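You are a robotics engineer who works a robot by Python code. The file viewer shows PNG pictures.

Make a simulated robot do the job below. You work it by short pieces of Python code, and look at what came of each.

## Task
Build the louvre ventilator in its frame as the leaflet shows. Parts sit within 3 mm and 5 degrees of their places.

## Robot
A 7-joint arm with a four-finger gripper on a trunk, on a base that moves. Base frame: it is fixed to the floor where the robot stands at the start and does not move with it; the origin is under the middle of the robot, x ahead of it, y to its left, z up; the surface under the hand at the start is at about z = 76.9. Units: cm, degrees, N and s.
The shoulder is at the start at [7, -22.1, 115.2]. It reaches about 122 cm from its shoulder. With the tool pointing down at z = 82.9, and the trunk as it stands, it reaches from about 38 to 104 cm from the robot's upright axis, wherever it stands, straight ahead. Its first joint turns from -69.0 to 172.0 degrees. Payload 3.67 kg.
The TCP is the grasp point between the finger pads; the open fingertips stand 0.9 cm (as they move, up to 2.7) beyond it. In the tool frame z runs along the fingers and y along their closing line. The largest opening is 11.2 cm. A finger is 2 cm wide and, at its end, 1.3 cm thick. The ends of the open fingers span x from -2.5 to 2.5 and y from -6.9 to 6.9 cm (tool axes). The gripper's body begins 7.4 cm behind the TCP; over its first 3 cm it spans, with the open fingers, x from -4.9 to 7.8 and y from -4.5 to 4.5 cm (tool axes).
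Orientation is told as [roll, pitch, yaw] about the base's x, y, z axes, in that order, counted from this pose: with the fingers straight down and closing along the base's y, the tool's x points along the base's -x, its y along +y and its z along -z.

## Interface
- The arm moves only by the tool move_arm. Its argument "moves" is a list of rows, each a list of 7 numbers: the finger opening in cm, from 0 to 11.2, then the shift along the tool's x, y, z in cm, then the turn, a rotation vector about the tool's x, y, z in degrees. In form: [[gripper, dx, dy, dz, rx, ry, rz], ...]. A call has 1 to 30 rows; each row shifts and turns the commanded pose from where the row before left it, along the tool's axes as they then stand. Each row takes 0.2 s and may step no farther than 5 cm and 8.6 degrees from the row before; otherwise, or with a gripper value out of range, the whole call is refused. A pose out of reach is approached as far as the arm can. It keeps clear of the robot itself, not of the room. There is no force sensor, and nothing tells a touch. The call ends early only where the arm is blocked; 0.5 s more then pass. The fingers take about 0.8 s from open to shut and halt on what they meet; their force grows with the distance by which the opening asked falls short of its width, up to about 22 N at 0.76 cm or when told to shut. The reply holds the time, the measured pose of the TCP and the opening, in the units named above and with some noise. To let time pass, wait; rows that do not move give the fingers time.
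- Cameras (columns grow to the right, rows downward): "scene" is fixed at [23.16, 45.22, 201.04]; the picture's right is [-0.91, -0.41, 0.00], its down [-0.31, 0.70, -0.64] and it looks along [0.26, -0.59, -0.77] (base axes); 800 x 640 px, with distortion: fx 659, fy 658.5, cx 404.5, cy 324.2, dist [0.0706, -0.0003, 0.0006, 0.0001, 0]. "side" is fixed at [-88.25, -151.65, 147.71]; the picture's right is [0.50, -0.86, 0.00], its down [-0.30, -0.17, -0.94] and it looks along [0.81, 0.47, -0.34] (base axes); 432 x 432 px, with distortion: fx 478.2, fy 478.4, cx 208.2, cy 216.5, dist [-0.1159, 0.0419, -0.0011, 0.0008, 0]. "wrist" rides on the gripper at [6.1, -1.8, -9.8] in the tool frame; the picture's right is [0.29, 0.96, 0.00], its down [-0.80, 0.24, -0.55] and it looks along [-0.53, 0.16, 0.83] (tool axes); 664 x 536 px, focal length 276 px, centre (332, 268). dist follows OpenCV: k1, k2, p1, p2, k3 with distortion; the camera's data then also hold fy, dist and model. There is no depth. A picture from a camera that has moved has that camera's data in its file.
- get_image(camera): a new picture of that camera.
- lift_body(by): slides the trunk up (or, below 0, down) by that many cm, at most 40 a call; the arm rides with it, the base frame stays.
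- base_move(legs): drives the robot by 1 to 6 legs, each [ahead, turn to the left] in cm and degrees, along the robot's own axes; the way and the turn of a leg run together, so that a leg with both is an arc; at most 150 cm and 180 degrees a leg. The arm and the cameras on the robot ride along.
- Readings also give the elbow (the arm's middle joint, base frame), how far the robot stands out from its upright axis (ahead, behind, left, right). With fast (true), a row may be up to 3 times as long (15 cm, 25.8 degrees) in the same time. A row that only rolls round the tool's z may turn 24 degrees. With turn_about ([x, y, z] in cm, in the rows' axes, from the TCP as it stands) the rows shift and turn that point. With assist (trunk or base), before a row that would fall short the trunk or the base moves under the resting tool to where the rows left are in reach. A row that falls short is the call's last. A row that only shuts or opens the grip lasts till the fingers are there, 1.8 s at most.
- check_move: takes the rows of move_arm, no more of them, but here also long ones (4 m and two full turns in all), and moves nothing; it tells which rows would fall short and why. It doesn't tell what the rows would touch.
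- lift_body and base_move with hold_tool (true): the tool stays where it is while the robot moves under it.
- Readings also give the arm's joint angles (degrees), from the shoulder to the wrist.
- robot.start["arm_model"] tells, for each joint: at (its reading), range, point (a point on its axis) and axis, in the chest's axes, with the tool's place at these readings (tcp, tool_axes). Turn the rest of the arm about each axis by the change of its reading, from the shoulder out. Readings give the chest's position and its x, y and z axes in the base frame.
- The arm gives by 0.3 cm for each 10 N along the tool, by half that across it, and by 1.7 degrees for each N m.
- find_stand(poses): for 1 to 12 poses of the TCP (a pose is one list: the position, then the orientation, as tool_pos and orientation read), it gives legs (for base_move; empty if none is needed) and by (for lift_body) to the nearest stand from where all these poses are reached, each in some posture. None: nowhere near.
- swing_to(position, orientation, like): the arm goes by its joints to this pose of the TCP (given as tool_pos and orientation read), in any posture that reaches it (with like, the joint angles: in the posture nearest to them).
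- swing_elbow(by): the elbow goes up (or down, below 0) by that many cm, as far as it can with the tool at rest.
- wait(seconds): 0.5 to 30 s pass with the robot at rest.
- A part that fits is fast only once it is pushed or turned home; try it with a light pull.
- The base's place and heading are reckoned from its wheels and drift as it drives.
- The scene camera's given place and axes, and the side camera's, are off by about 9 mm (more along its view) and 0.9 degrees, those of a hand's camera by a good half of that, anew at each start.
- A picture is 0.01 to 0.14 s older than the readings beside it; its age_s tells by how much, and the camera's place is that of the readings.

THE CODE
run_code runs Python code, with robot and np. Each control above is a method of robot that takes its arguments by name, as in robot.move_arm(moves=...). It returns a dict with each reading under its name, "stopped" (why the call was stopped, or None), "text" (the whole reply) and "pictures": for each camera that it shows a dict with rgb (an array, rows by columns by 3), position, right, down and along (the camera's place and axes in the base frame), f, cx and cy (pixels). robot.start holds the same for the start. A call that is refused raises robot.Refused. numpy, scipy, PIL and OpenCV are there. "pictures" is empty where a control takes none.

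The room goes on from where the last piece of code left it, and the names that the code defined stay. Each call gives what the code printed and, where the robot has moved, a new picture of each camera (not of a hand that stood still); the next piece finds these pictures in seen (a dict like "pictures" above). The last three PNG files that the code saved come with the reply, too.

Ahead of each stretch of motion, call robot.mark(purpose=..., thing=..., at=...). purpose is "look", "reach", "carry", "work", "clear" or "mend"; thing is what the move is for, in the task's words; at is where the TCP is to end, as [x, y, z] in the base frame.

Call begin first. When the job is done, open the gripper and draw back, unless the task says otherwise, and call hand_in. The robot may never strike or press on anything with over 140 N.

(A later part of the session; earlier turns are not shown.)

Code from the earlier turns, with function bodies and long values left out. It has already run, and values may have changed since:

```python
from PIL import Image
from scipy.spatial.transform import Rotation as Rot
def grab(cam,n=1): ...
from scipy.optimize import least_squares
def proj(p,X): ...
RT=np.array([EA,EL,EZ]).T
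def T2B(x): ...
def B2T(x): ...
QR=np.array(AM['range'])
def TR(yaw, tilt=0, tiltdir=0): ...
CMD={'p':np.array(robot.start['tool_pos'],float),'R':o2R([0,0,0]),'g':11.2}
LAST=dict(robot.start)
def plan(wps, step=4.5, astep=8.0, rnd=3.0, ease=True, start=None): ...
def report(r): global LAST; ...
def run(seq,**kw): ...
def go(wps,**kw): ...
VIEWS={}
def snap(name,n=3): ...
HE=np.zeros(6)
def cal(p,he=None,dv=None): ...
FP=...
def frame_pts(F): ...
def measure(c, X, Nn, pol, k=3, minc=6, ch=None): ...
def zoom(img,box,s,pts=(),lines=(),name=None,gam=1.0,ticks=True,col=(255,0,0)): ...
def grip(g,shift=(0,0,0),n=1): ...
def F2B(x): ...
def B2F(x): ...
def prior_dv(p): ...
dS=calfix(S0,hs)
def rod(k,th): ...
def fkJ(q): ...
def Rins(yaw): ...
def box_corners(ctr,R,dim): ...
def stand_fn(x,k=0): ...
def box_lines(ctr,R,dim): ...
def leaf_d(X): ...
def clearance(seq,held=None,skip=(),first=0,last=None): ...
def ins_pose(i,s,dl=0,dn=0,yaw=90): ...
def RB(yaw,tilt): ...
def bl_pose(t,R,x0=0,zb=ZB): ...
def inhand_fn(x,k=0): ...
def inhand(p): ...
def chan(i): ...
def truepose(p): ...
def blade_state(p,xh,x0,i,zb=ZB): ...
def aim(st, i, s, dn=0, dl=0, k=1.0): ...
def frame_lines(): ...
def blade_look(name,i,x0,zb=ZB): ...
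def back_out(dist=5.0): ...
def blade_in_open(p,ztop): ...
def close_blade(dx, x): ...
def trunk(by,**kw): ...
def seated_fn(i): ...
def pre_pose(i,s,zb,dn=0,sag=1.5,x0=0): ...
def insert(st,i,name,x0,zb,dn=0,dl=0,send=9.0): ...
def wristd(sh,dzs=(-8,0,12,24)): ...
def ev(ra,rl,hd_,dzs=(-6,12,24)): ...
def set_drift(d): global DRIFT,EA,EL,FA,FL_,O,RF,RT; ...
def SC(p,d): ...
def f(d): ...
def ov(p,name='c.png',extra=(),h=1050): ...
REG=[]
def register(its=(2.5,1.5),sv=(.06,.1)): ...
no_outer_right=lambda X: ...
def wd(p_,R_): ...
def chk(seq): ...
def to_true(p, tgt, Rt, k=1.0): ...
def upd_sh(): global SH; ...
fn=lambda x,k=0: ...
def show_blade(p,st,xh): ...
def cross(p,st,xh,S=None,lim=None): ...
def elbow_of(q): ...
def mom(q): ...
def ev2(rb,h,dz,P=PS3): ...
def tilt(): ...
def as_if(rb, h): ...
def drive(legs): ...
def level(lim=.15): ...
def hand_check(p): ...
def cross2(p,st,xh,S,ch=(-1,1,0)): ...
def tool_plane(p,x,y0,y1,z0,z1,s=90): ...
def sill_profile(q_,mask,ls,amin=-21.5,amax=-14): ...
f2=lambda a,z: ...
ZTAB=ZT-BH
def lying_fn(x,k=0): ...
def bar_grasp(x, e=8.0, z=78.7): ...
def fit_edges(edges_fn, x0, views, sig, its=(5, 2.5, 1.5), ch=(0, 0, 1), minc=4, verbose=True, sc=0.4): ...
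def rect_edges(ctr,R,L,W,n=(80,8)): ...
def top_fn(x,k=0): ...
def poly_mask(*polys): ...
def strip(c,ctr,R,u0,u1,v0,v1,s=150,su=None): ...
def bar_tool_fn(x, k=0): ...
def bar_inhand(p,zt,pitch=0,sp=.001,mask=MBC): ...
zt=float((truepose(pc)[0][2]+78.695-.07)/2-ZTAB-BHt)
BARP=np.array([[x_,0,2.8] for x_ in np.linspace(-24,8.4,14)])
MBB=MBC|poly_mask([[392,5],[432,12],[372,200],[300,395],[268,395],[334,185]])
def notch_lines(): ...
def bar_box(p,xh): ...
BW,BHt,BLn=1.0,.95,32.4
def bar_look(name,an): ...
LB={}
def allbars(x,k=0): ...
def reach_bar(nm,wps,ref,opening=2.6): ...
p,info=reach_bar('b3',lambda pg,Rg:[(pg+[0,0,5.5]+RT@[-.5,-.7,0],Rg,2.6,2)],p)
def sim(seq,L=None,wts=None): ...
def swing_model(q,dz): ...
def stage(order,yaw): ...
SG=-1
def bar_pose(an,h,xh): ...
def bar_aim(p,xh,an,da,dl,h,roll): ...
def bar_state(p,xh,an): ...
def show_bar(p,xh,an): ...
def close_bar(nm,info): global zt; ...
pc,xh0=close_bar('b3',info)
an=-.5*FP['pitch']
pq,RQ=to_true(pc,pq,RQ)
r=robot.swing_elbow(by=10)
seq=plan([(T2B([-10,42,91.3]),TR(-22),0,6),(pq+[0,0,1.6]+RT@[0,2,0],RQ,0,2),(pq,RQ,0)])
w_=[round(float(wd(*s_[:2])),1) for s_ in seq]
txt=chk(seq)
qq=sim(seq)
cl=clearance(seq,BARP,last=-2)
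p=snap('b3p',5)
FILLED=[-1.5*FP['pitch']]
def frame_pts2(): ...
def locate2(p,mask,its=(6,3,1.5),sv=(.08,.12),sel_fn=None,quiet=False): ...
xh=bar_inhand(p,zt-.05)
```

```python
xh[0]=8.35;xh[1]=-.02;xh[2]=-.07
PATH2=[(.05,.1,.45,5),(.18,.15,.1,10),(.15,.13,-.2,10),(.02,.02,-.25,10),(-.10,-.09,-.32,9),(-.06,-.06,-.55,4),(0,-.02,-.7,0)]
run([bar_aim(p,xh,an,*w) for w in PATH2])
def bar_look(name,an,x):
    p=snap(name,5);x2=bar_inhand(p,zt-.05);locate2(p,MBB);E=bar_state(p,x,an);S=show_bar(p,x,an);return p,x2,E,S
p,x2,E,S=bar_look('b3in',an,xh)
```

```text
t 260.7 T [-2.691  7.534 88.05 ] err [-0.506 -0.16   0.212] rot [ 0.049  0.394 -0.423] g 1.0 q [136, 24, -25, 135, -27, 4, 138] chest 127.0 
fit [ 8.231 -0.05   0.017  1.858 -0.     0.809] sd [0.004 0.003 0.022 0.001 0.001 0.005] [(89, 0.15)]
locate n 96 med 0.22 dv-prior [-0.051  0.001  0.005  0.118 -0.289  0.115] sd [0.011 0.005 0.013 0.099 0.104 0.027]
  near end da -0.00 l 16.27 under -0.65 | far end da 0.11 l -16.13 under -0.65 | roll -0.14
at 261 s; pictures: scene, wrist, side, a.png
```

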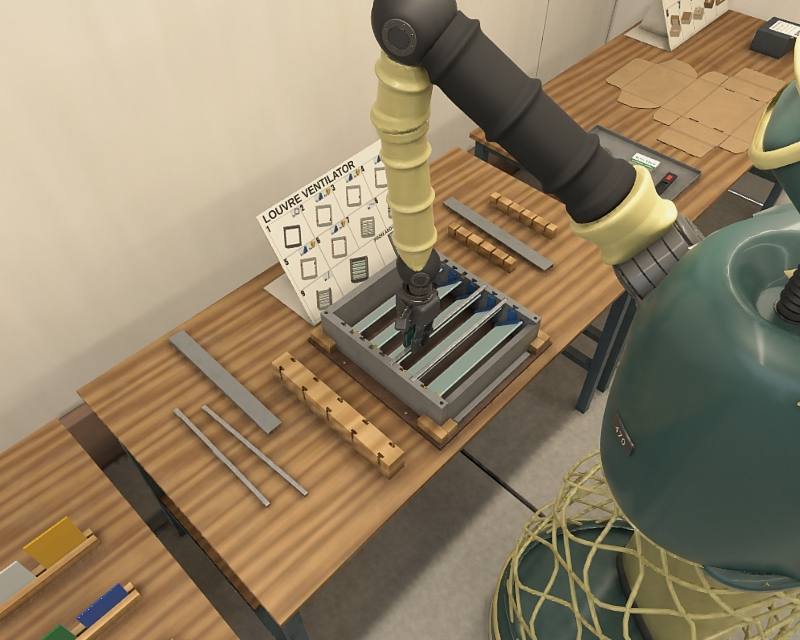

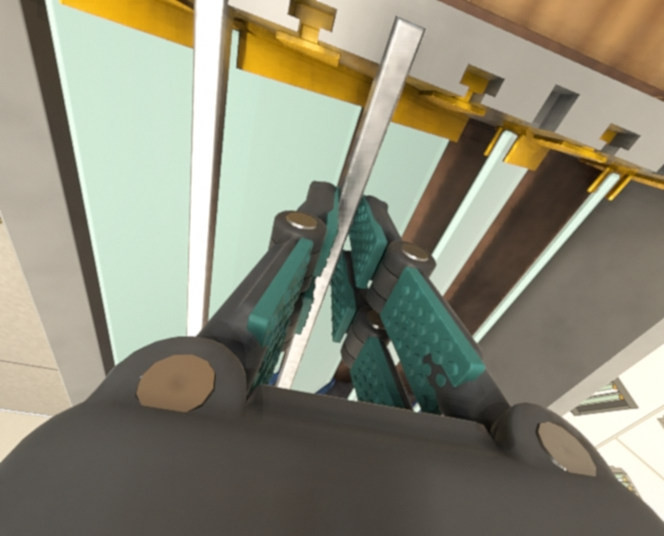

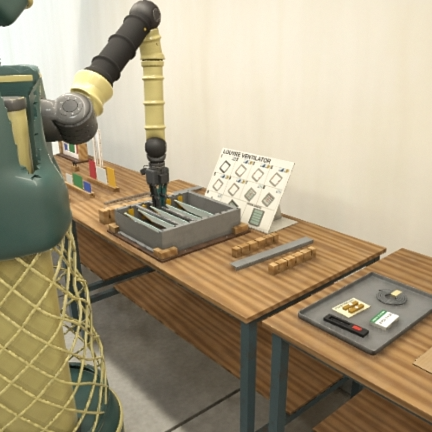

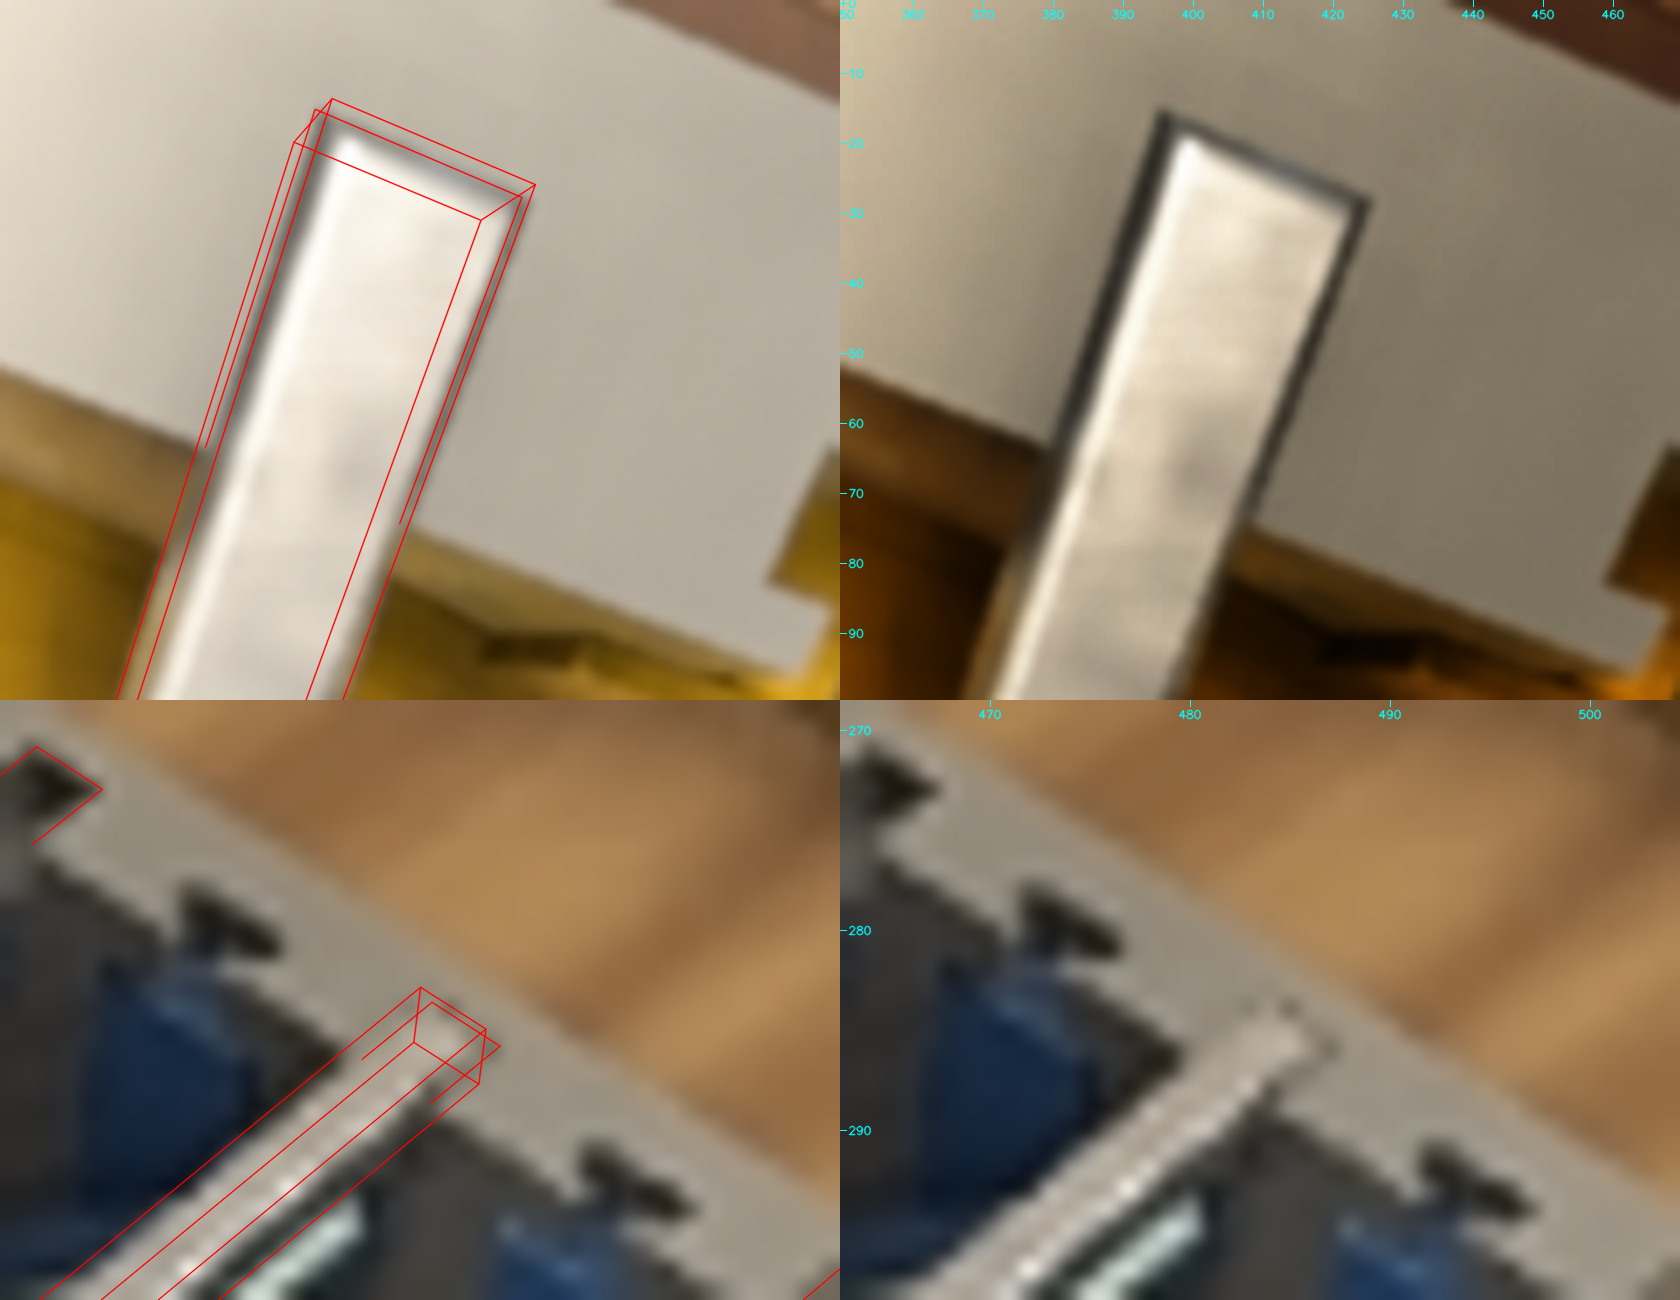

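```python
def seat_release(p,xh,an,thing):
    run([bar_aim(p,xh,an,0,-.02,-1.15,0)[:2]+(0.,)])
    q_=snap(thing+'seat',3);FILLED.append(an)
    robot.mark(purpose='clear',thing=thing,at=list(CMD['p']+[0,0,3.5]));grip(2.6);return q_
q_=seat_release(p,xh,an,'second bar');zoom(q_['rgb'],(350,0,470,100),7,name='b.png')
ref=VIEWS['b3g'];upd_sh()
robot.mark(purpose='reach',thing='third bar',at=list(bar_grasp(LB['b2'],8.3)[0]))
p,info=reach_bar('b2',lambda pg,Rg:[(CMD['p']+[0,0,4.2],CMD['R'],2.6,2),(T2B([-1.5,32,90.5]),TR(-28),2.6,6),(pg+[0,0,5.5]+RT@[0,-.7,0],Rg,2.6,2)],ref)
```

```text
t 261.1 T [-2.833  7.598 87.76 ] err [-0.612 -0.049  0.419] rot [ 0.248  0.34  -0.22 ] g 1.0 q [135, 24, -25, 135, -27, 5, 138] chest 127.03 
t 261.9 T [-2.867  7.574 87.64 ] err [-0.646 -0.073  0.299] rot [ 0.35   0.239 -0.819] g 2.55 q [135, 24, -25, 135, -27, 5, 138] chest 127.01 
44.7 14 every row is in reach {'frame': (2.3, 4), 'rack': (4.1, 9), 'table': (2.6, 13)}
t 265.1 T [-0.779 46.222 81.82 ] err [-0.454 -0.111  0.596] rot [ 0.141  0.116 -0.557] g 2.55 q [116, 19, 15, 98, -53, -28, 90] chest 126.87 
pitch -0.01 roll 0.03 M [ 51. -30.] [-1.16, -26.29, 126.87] [-1.24, -26.12, 33.9]
fit [ 7.451 46.805  3.925 32.25   0.967  0.95 ] sd [0.005 0.004 0.025 0.001 0.006 0.001] [(116, 0.15)]
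t 265.9 T [-0.184 46.289 78.83 ] err [-0.212 -0.022  0.67 ] rot [ 0.349  0.073 -0.536] g 2.55 q [113, 19, 15, 96, -53, -26, 89] chest 126.88 
[-0.16  46.221 78.72 ] [ 0.14  -0.013  0.033]
fit [ 7.465 46.867  4.178 32.25   0.903  0.95 ] sd [0.003 0.005 0.027 0.001 0.005 0.001] [(102, 0.24)]
end x 8.47 y 0.08 yaw -0.22
at 266 s; pictures: scene, wrist, side, b.png, c.png
```

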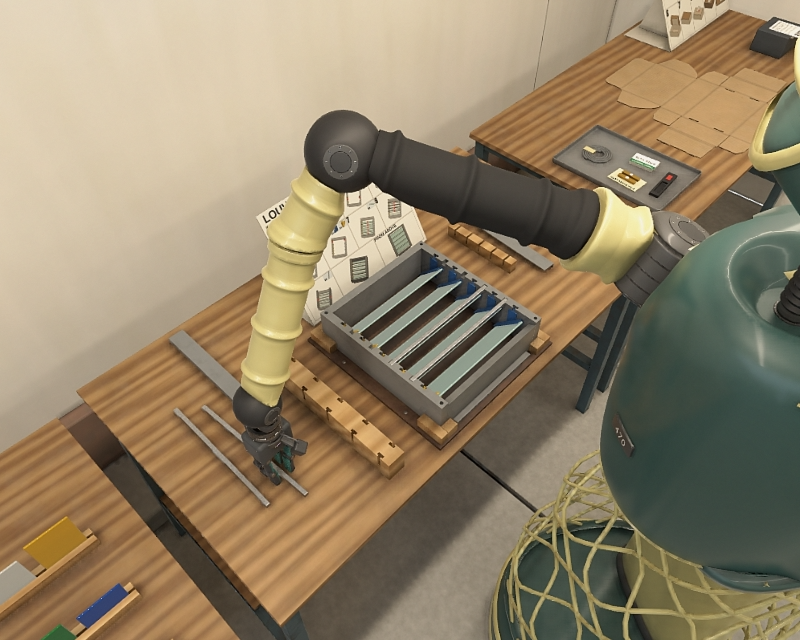

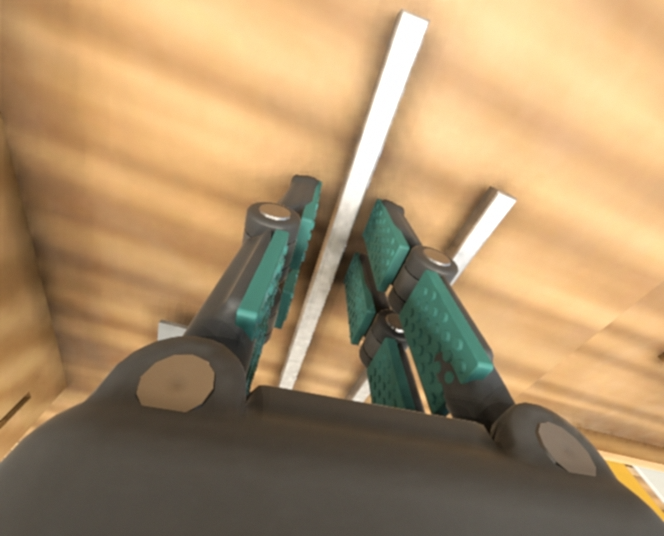

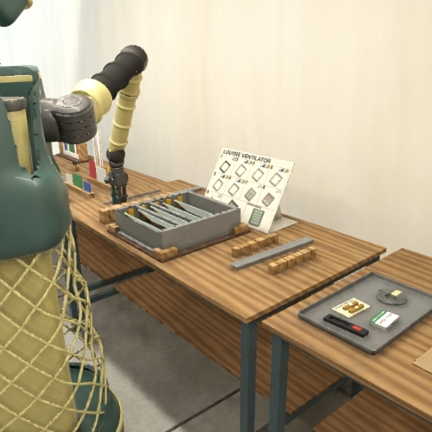

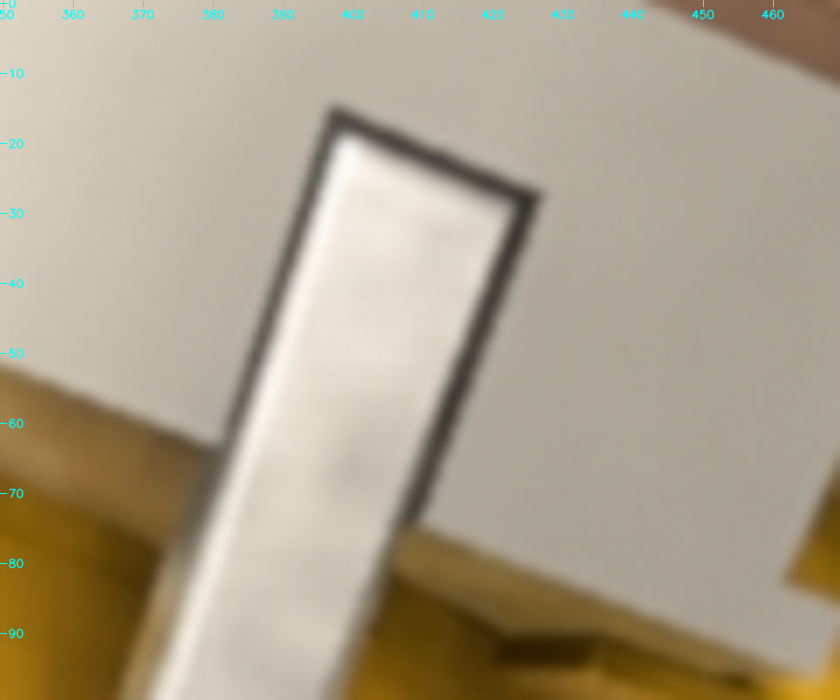

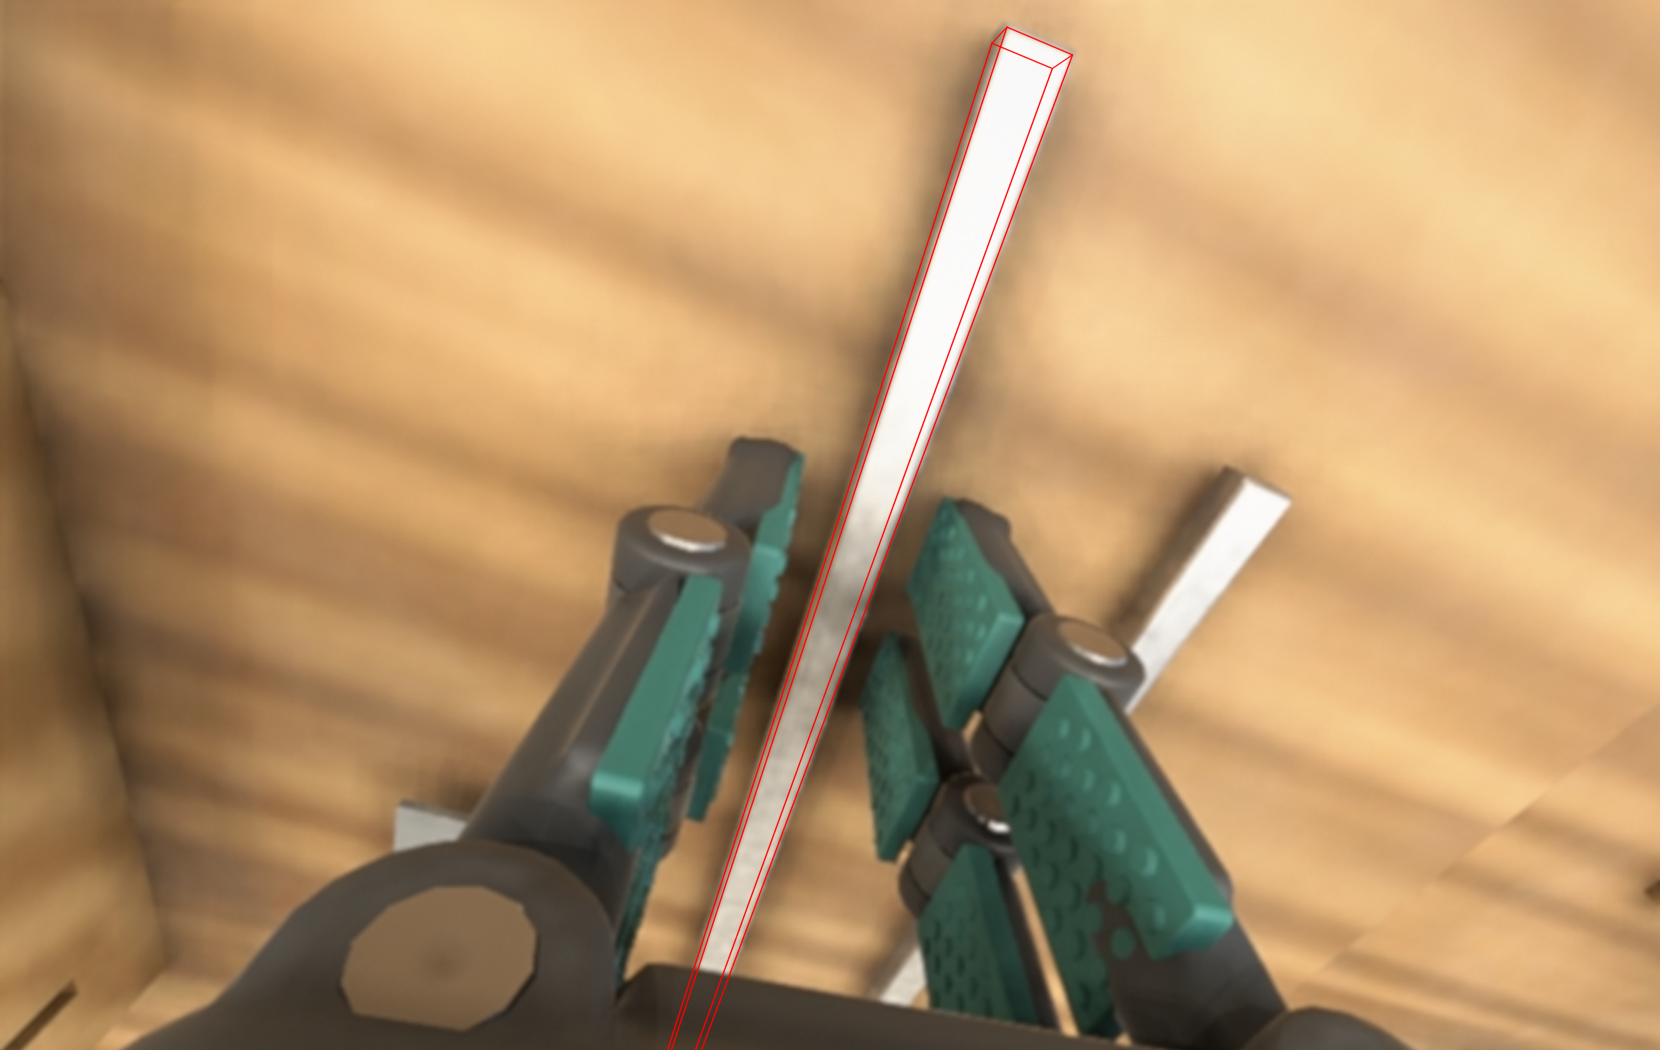

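```python
def carry_bar(nm,info,an,thing,ref,mid):
    pc,xh0=close_bar(nm,info)
    pq,RQ=bar_pose(an,.75,xh0);pq,RQ=to_true(ref,pq,RQ);upd_sh()
    robot.mark(purpose='carry',thing=thing,at=list(pq-[0,0,1.8]))
    seq=plan([(CMD['p']+[0,0,6.5],CMD['R'],0,3),(T2B(mid),TR(-26),0,6),(pq+[0,0,1.7]+RT@[0,2,0],RQ,0,2),(pq,RQ,0)])
    w_=[round(float(wd(*s_[:2])),1) for s_ in seq];txt=chk(seq);qq=sim(seq);cl=clearance(seq,BARP,first=2,last=-2);print(min(w_),len(seq),txt,cl,np.round(qq[-1]),np.round(mom(qq[-1])))
    assert min(w_)>39.5 and txt.startswith('every') and mom(qq[-1])[1]>-50 and min(v[0] for v in cl.values())>1.2
    run(seq);level()
    p=snap(nm+'p',5);locate2(p,MBB);x=bar_inhand(p,zt-.05);x[0]+=.08;print(xh0)
    xh=xh0.copy();xh[0]=xh0[0]+.015;xh[1]=(xh0[1]+x[1])/2+.01;xh[2]=.25*xh0[2]+.75*x[2]
    E=bar_state(p,xh,an);S=show_bar(p,xh,an);return p,xh,E
an=.5*FP['pitch']
p,xh,E=carry_bar('b2',info,an,'third bar',VIEWS['b3p'],[0,38,91.3])
```

```text
t 266.6 T [-0.444 46.297 78.66 ] err [-0.295 -0.054  0.561] rot [ 0.249  0.066 -0.691] g 1.0 q [113, 19, 16, 96, -54, -27, 90] chest 126.96 
zt 1.8628014021302222
fit [ 8.343  0.007 -0.248  1.813 -0.     0.89 ] sd [0.003 0.003 0.028 0.001 0.001 0.005] [(84, 0.2)]
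50.4 15 every row is in reach {'frame': (2.2, 12), 'rack': (5.1, 4)} [139.  28. -27. 128. -28.  -5. 134.] [ 34. -44.]
t 270.2 T [ 3.476  7.367 89.54 ] err [-0.518 -0.265  0.298] rot [ 0.254  0.297 -0.643] g 1.0 q [140, 28, -27, 129, -27, -4, 134] chest 126.9 
pitch -0.01 roll 0.01 M [ 34. -43.] [-1.11, -26.15, 126.9] [-1.24, -26.12, 33.9]
locate n 161 med 0.21 dv-prior [-0.023  0.062  0.103 -0.091 -0.098 -0.038] sd [0.006 0.004 0.005 0.044 0.032 0.021]
fit [ 8.314 -0.038 -0.064  1.813  0.     0.808] sd [0.004 0.003 0.023 0.001 0.001 0.005] [(90, 0.15)]
[ 8.423  0.007 -0.248  1.813 -0.     0.89 ]
  near end da 0.11 l 16.20 under 0.90 | far end da -0.00 l -16.19 under 0.98 | roll -0.22
at 270 s; pictures: scene, wrist, side, a.png
```

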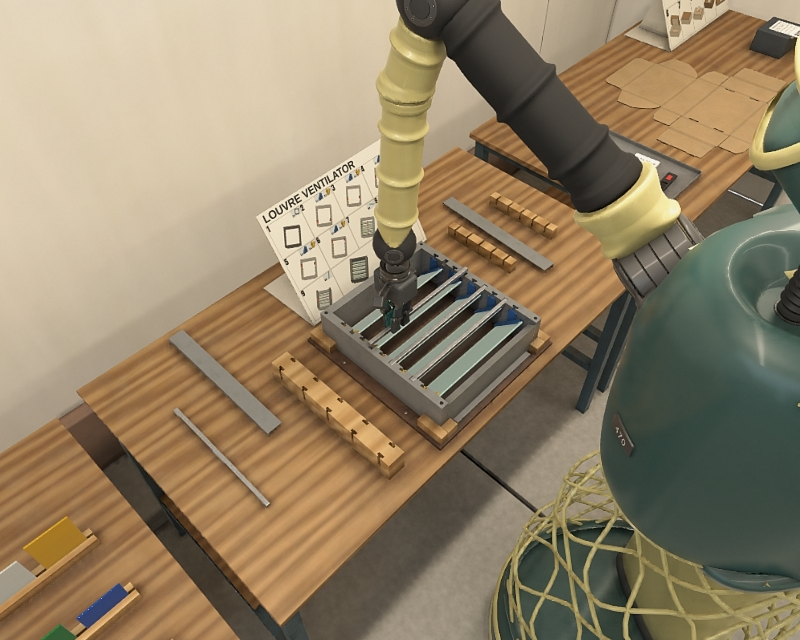

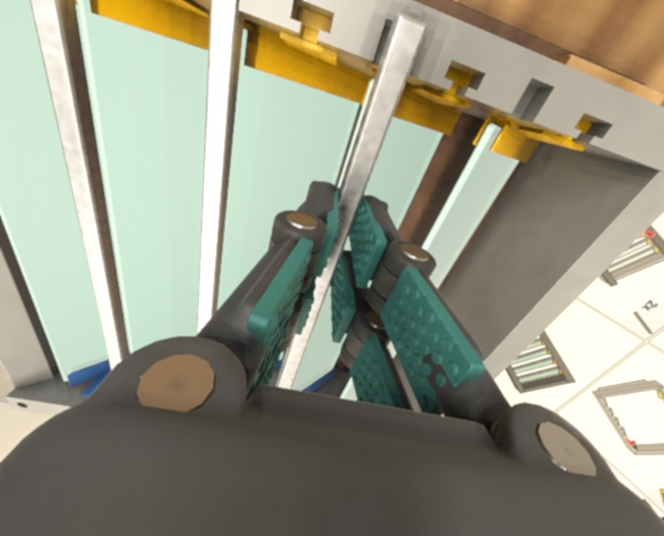

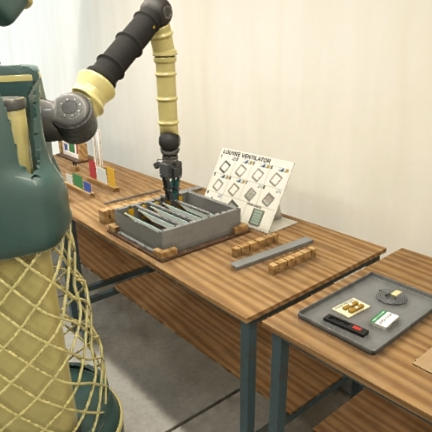

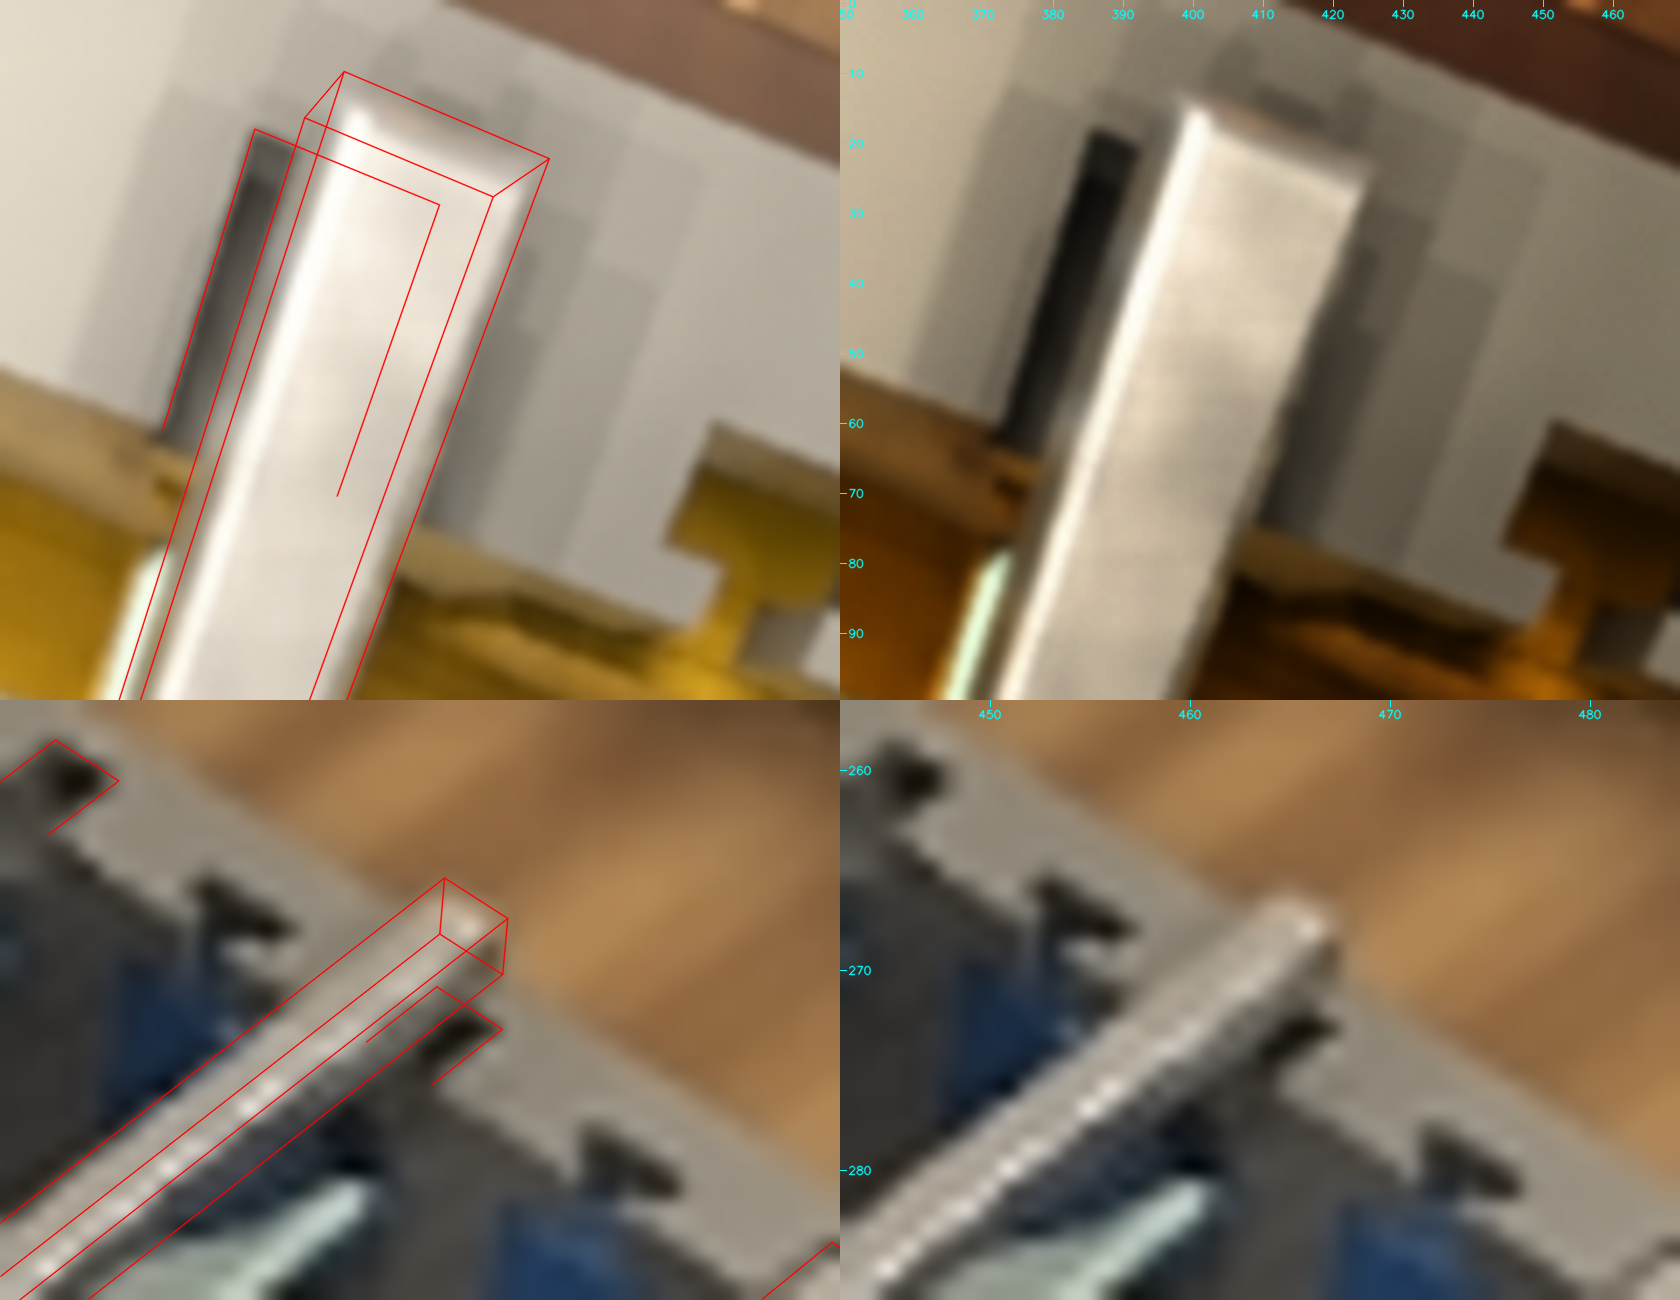

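```python
PATH3=[(.15,.1,.45,5)]+PATH2[1:]
run([bar_aim(p,xh,an,*w) for w in PATH3])
p,x2,E,S=bar_look('b2in',an,xh)
```

```text
t 272.0 T [ 3.396  7.465 87.94 ] err [-0.508 -0.176  0.319] rot [ 0.318  0.42  -0.444] g 1.0 q [138, 29, -26, 128, -32, -3, 138] chest 126.98 
fit [ 8.379 -0.039  0.058  1.813 -0.     0.816] sd [0.003 0.003 0.021 0.001 0.001 0.005] [(92, 0.12)]
locate n 137 med 0.12 dv-prior [ 0.    -0.014 -0.008 -0.094 -0.314 -0.03 ] sd [0.005 0.003 0.005 0.045 0.033 0.022]
  near end da -0.01 l 16.22 under -0.75 | far end da 0.08 l -16.18 under -0.79 | roll 0.05
at 272 s; pictures: scene, wrist, side, a.png
```

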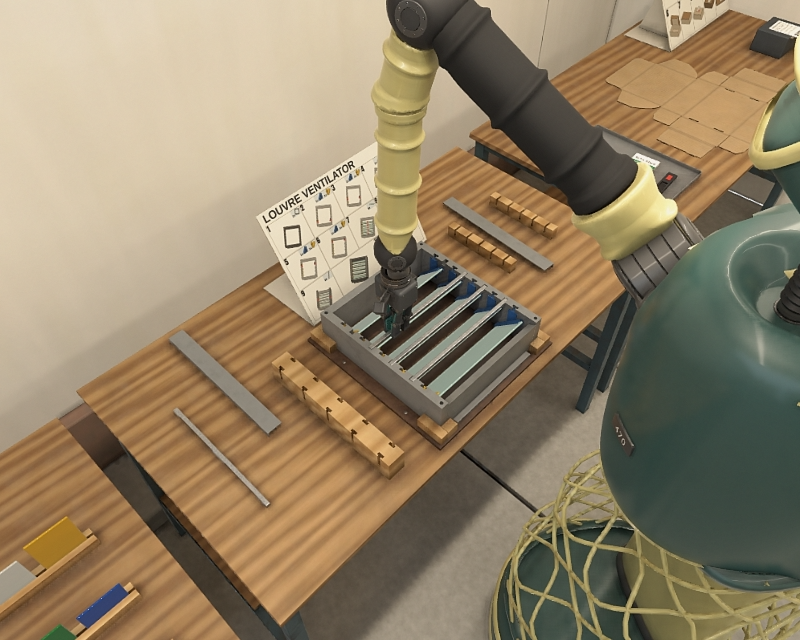

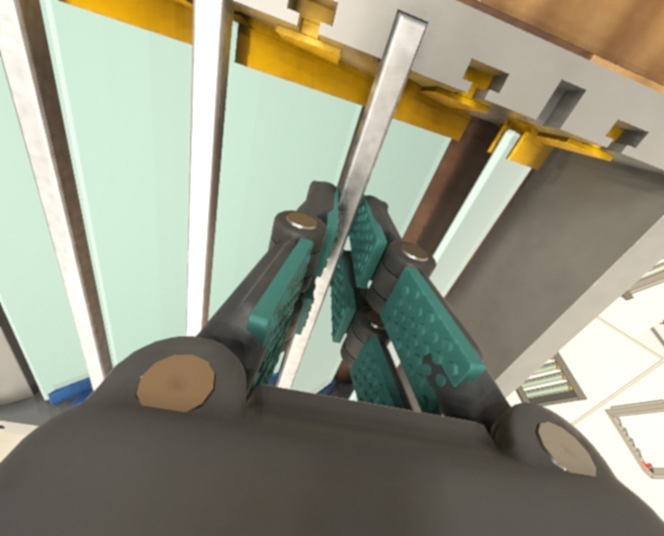

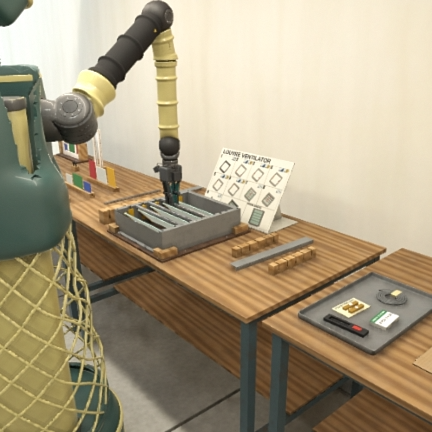

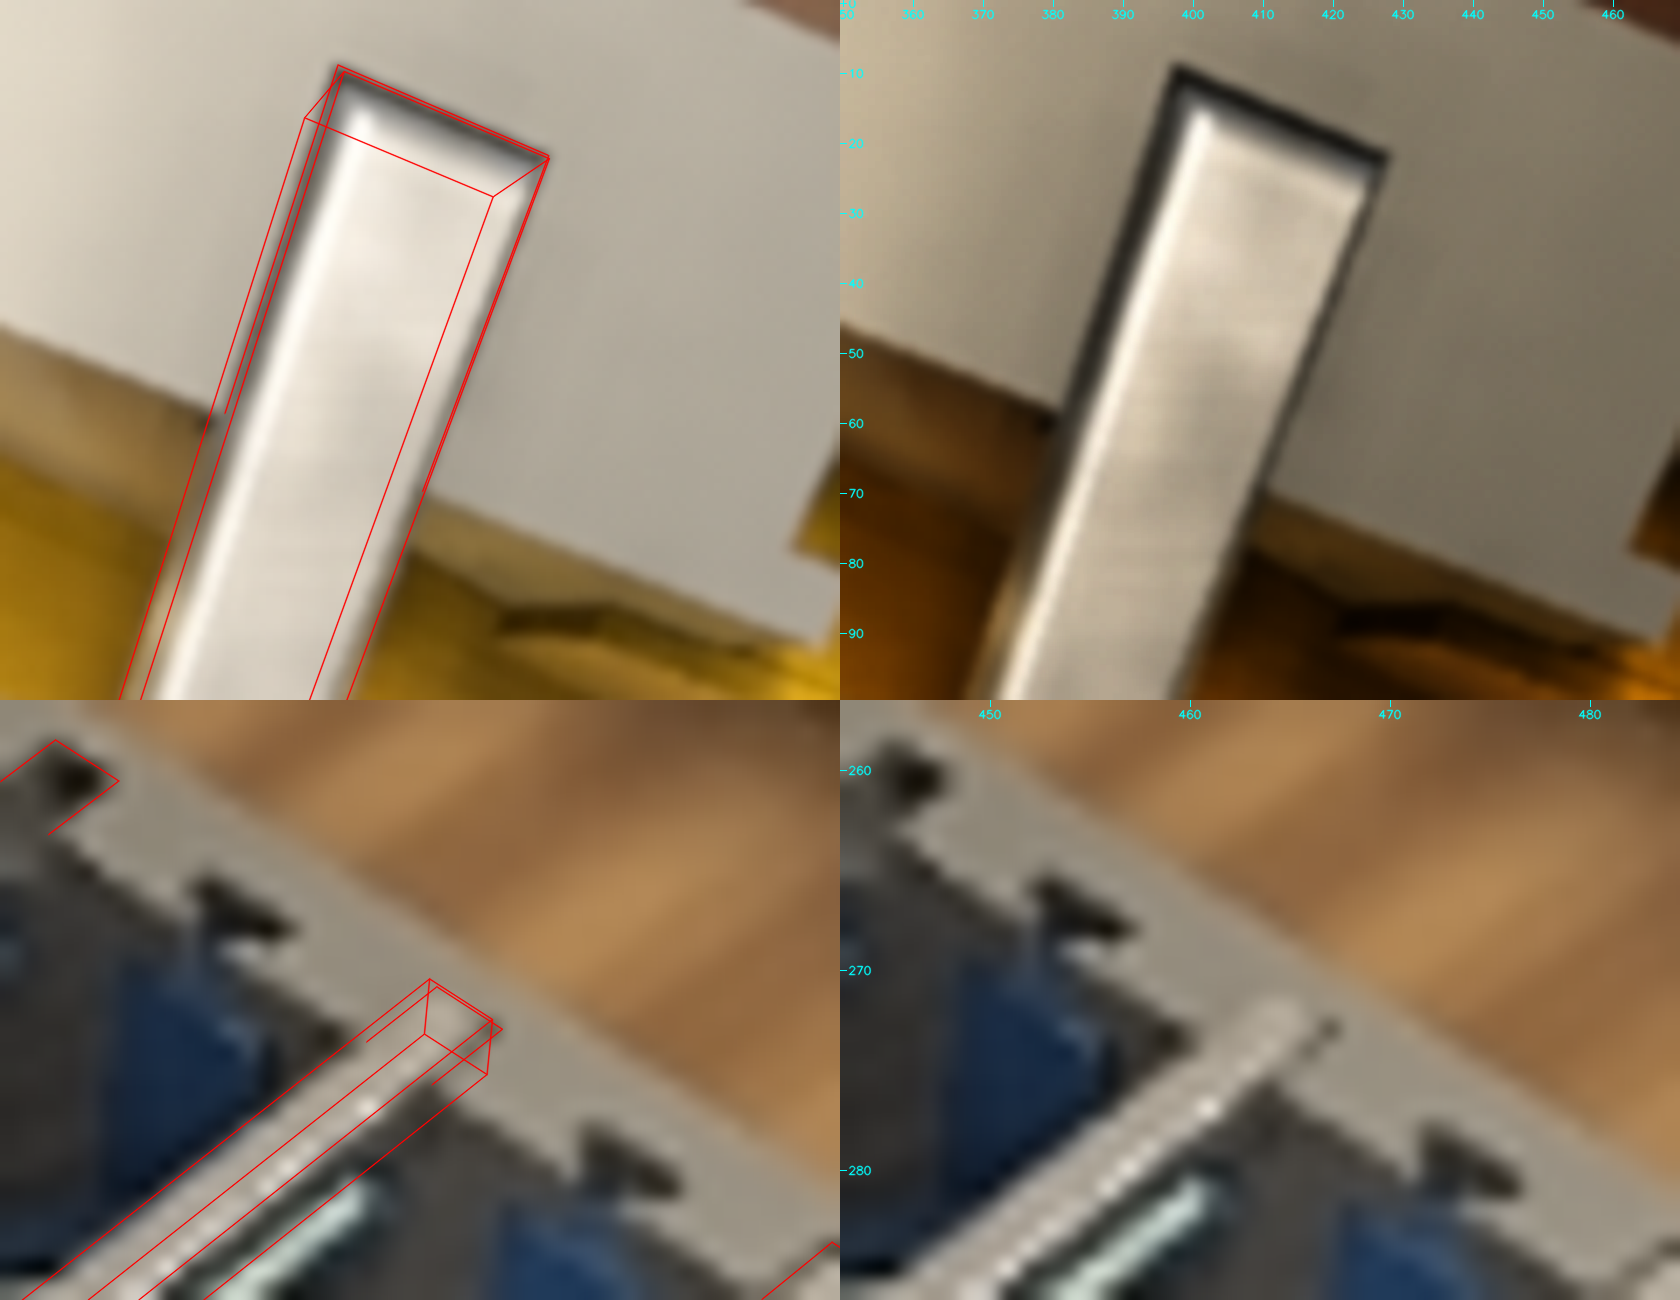

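```python
q_=seat_release(p,xh,an,'third bar');zoom(q_['rgb'],(350,0,470,100),7,name='b.png')
ref=VIEWS['b2g'];upd_sh()
robot.mark(purpose='reach',thing='fourth bar',at=list(bar_grasp(LB['b1'],8.3)[0]))
p,info=reach_bar('b1',lambda pg,Rg:[(CMD['p']+[0,0,4.2],CMD['R'],2.6,2),(T2B([3.3,33,90.5]),TR(-34),2.6,6),(pg+[0,0,5.5]+RT@[0,-.7,0],Rg,2.6,2)],ref)
q_=VIEWS['b1pre'];Image.fromarray(q_['rgb']).resize((1328,1072),Image.BICUBIC).save('a.png')
```

```text
t 272.5 T [ 3.265  7.5   87.71 ] err [-0.63  -0.145  0.48 ] rot [ 0.384  0.167 -0.394] g 1.0 q [137, 29, -26, 128, -32, -2, 139] chest 127.03 
t 273.0 T [ 3.492  7.523 87.54 ] err [-0.403 -0.122  0.31 ] rot [ 0.384  0.167 -0.394] g 2.58 q [137, 29, -26, 128, -32, -2, 139] chest 127.02 
50.2 14 every row is in reach {'frame': (2.4, 3), 'rack': (4.8, 8), 'table': (2.5, 13)}
t 276.3 T [ 3.236 52.63  81.49 ] err [-0.219  0.028  0.351] rot [-0.113  0.342 -0.617] g 2.58 q [110, 20, 22, 86, -50, -37, 87] chest 127.08 
pitch 0.01 roll 0.05 M [ 55. -29.] [-1.13, -26.22, 127.08] [-1.24, -26.12, 33.9]
fit [11.139 52.474  0.38  32.25   0.962  0.95 ] sd [0.004 0.004 0.026 0.001 0.007 0.001] [(123, 0.26)]
t 277.2 T [ 3.449 52.465 78.81 ] err [-0.097  0.071  0.474] rot [ 0.009  0.039 -0.654] g 2.58 q [108, 19, 21, 85, -50, -34, 87] chest 127.07 
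[ 3.429 52.412 78.732] [ 0.142 -0.277 -0.005]
fit [11.249 52.47   0.535 32.25   0.902  0.95 ] sd [0.004 0.005 0.027 0.001 0.005 0.001] [(103, 0.26)]
end x 8.31 y -0.02 yaw -0.16
at 277 s; pictures: scene, wrist, side, b.png, c.png, a.png
```

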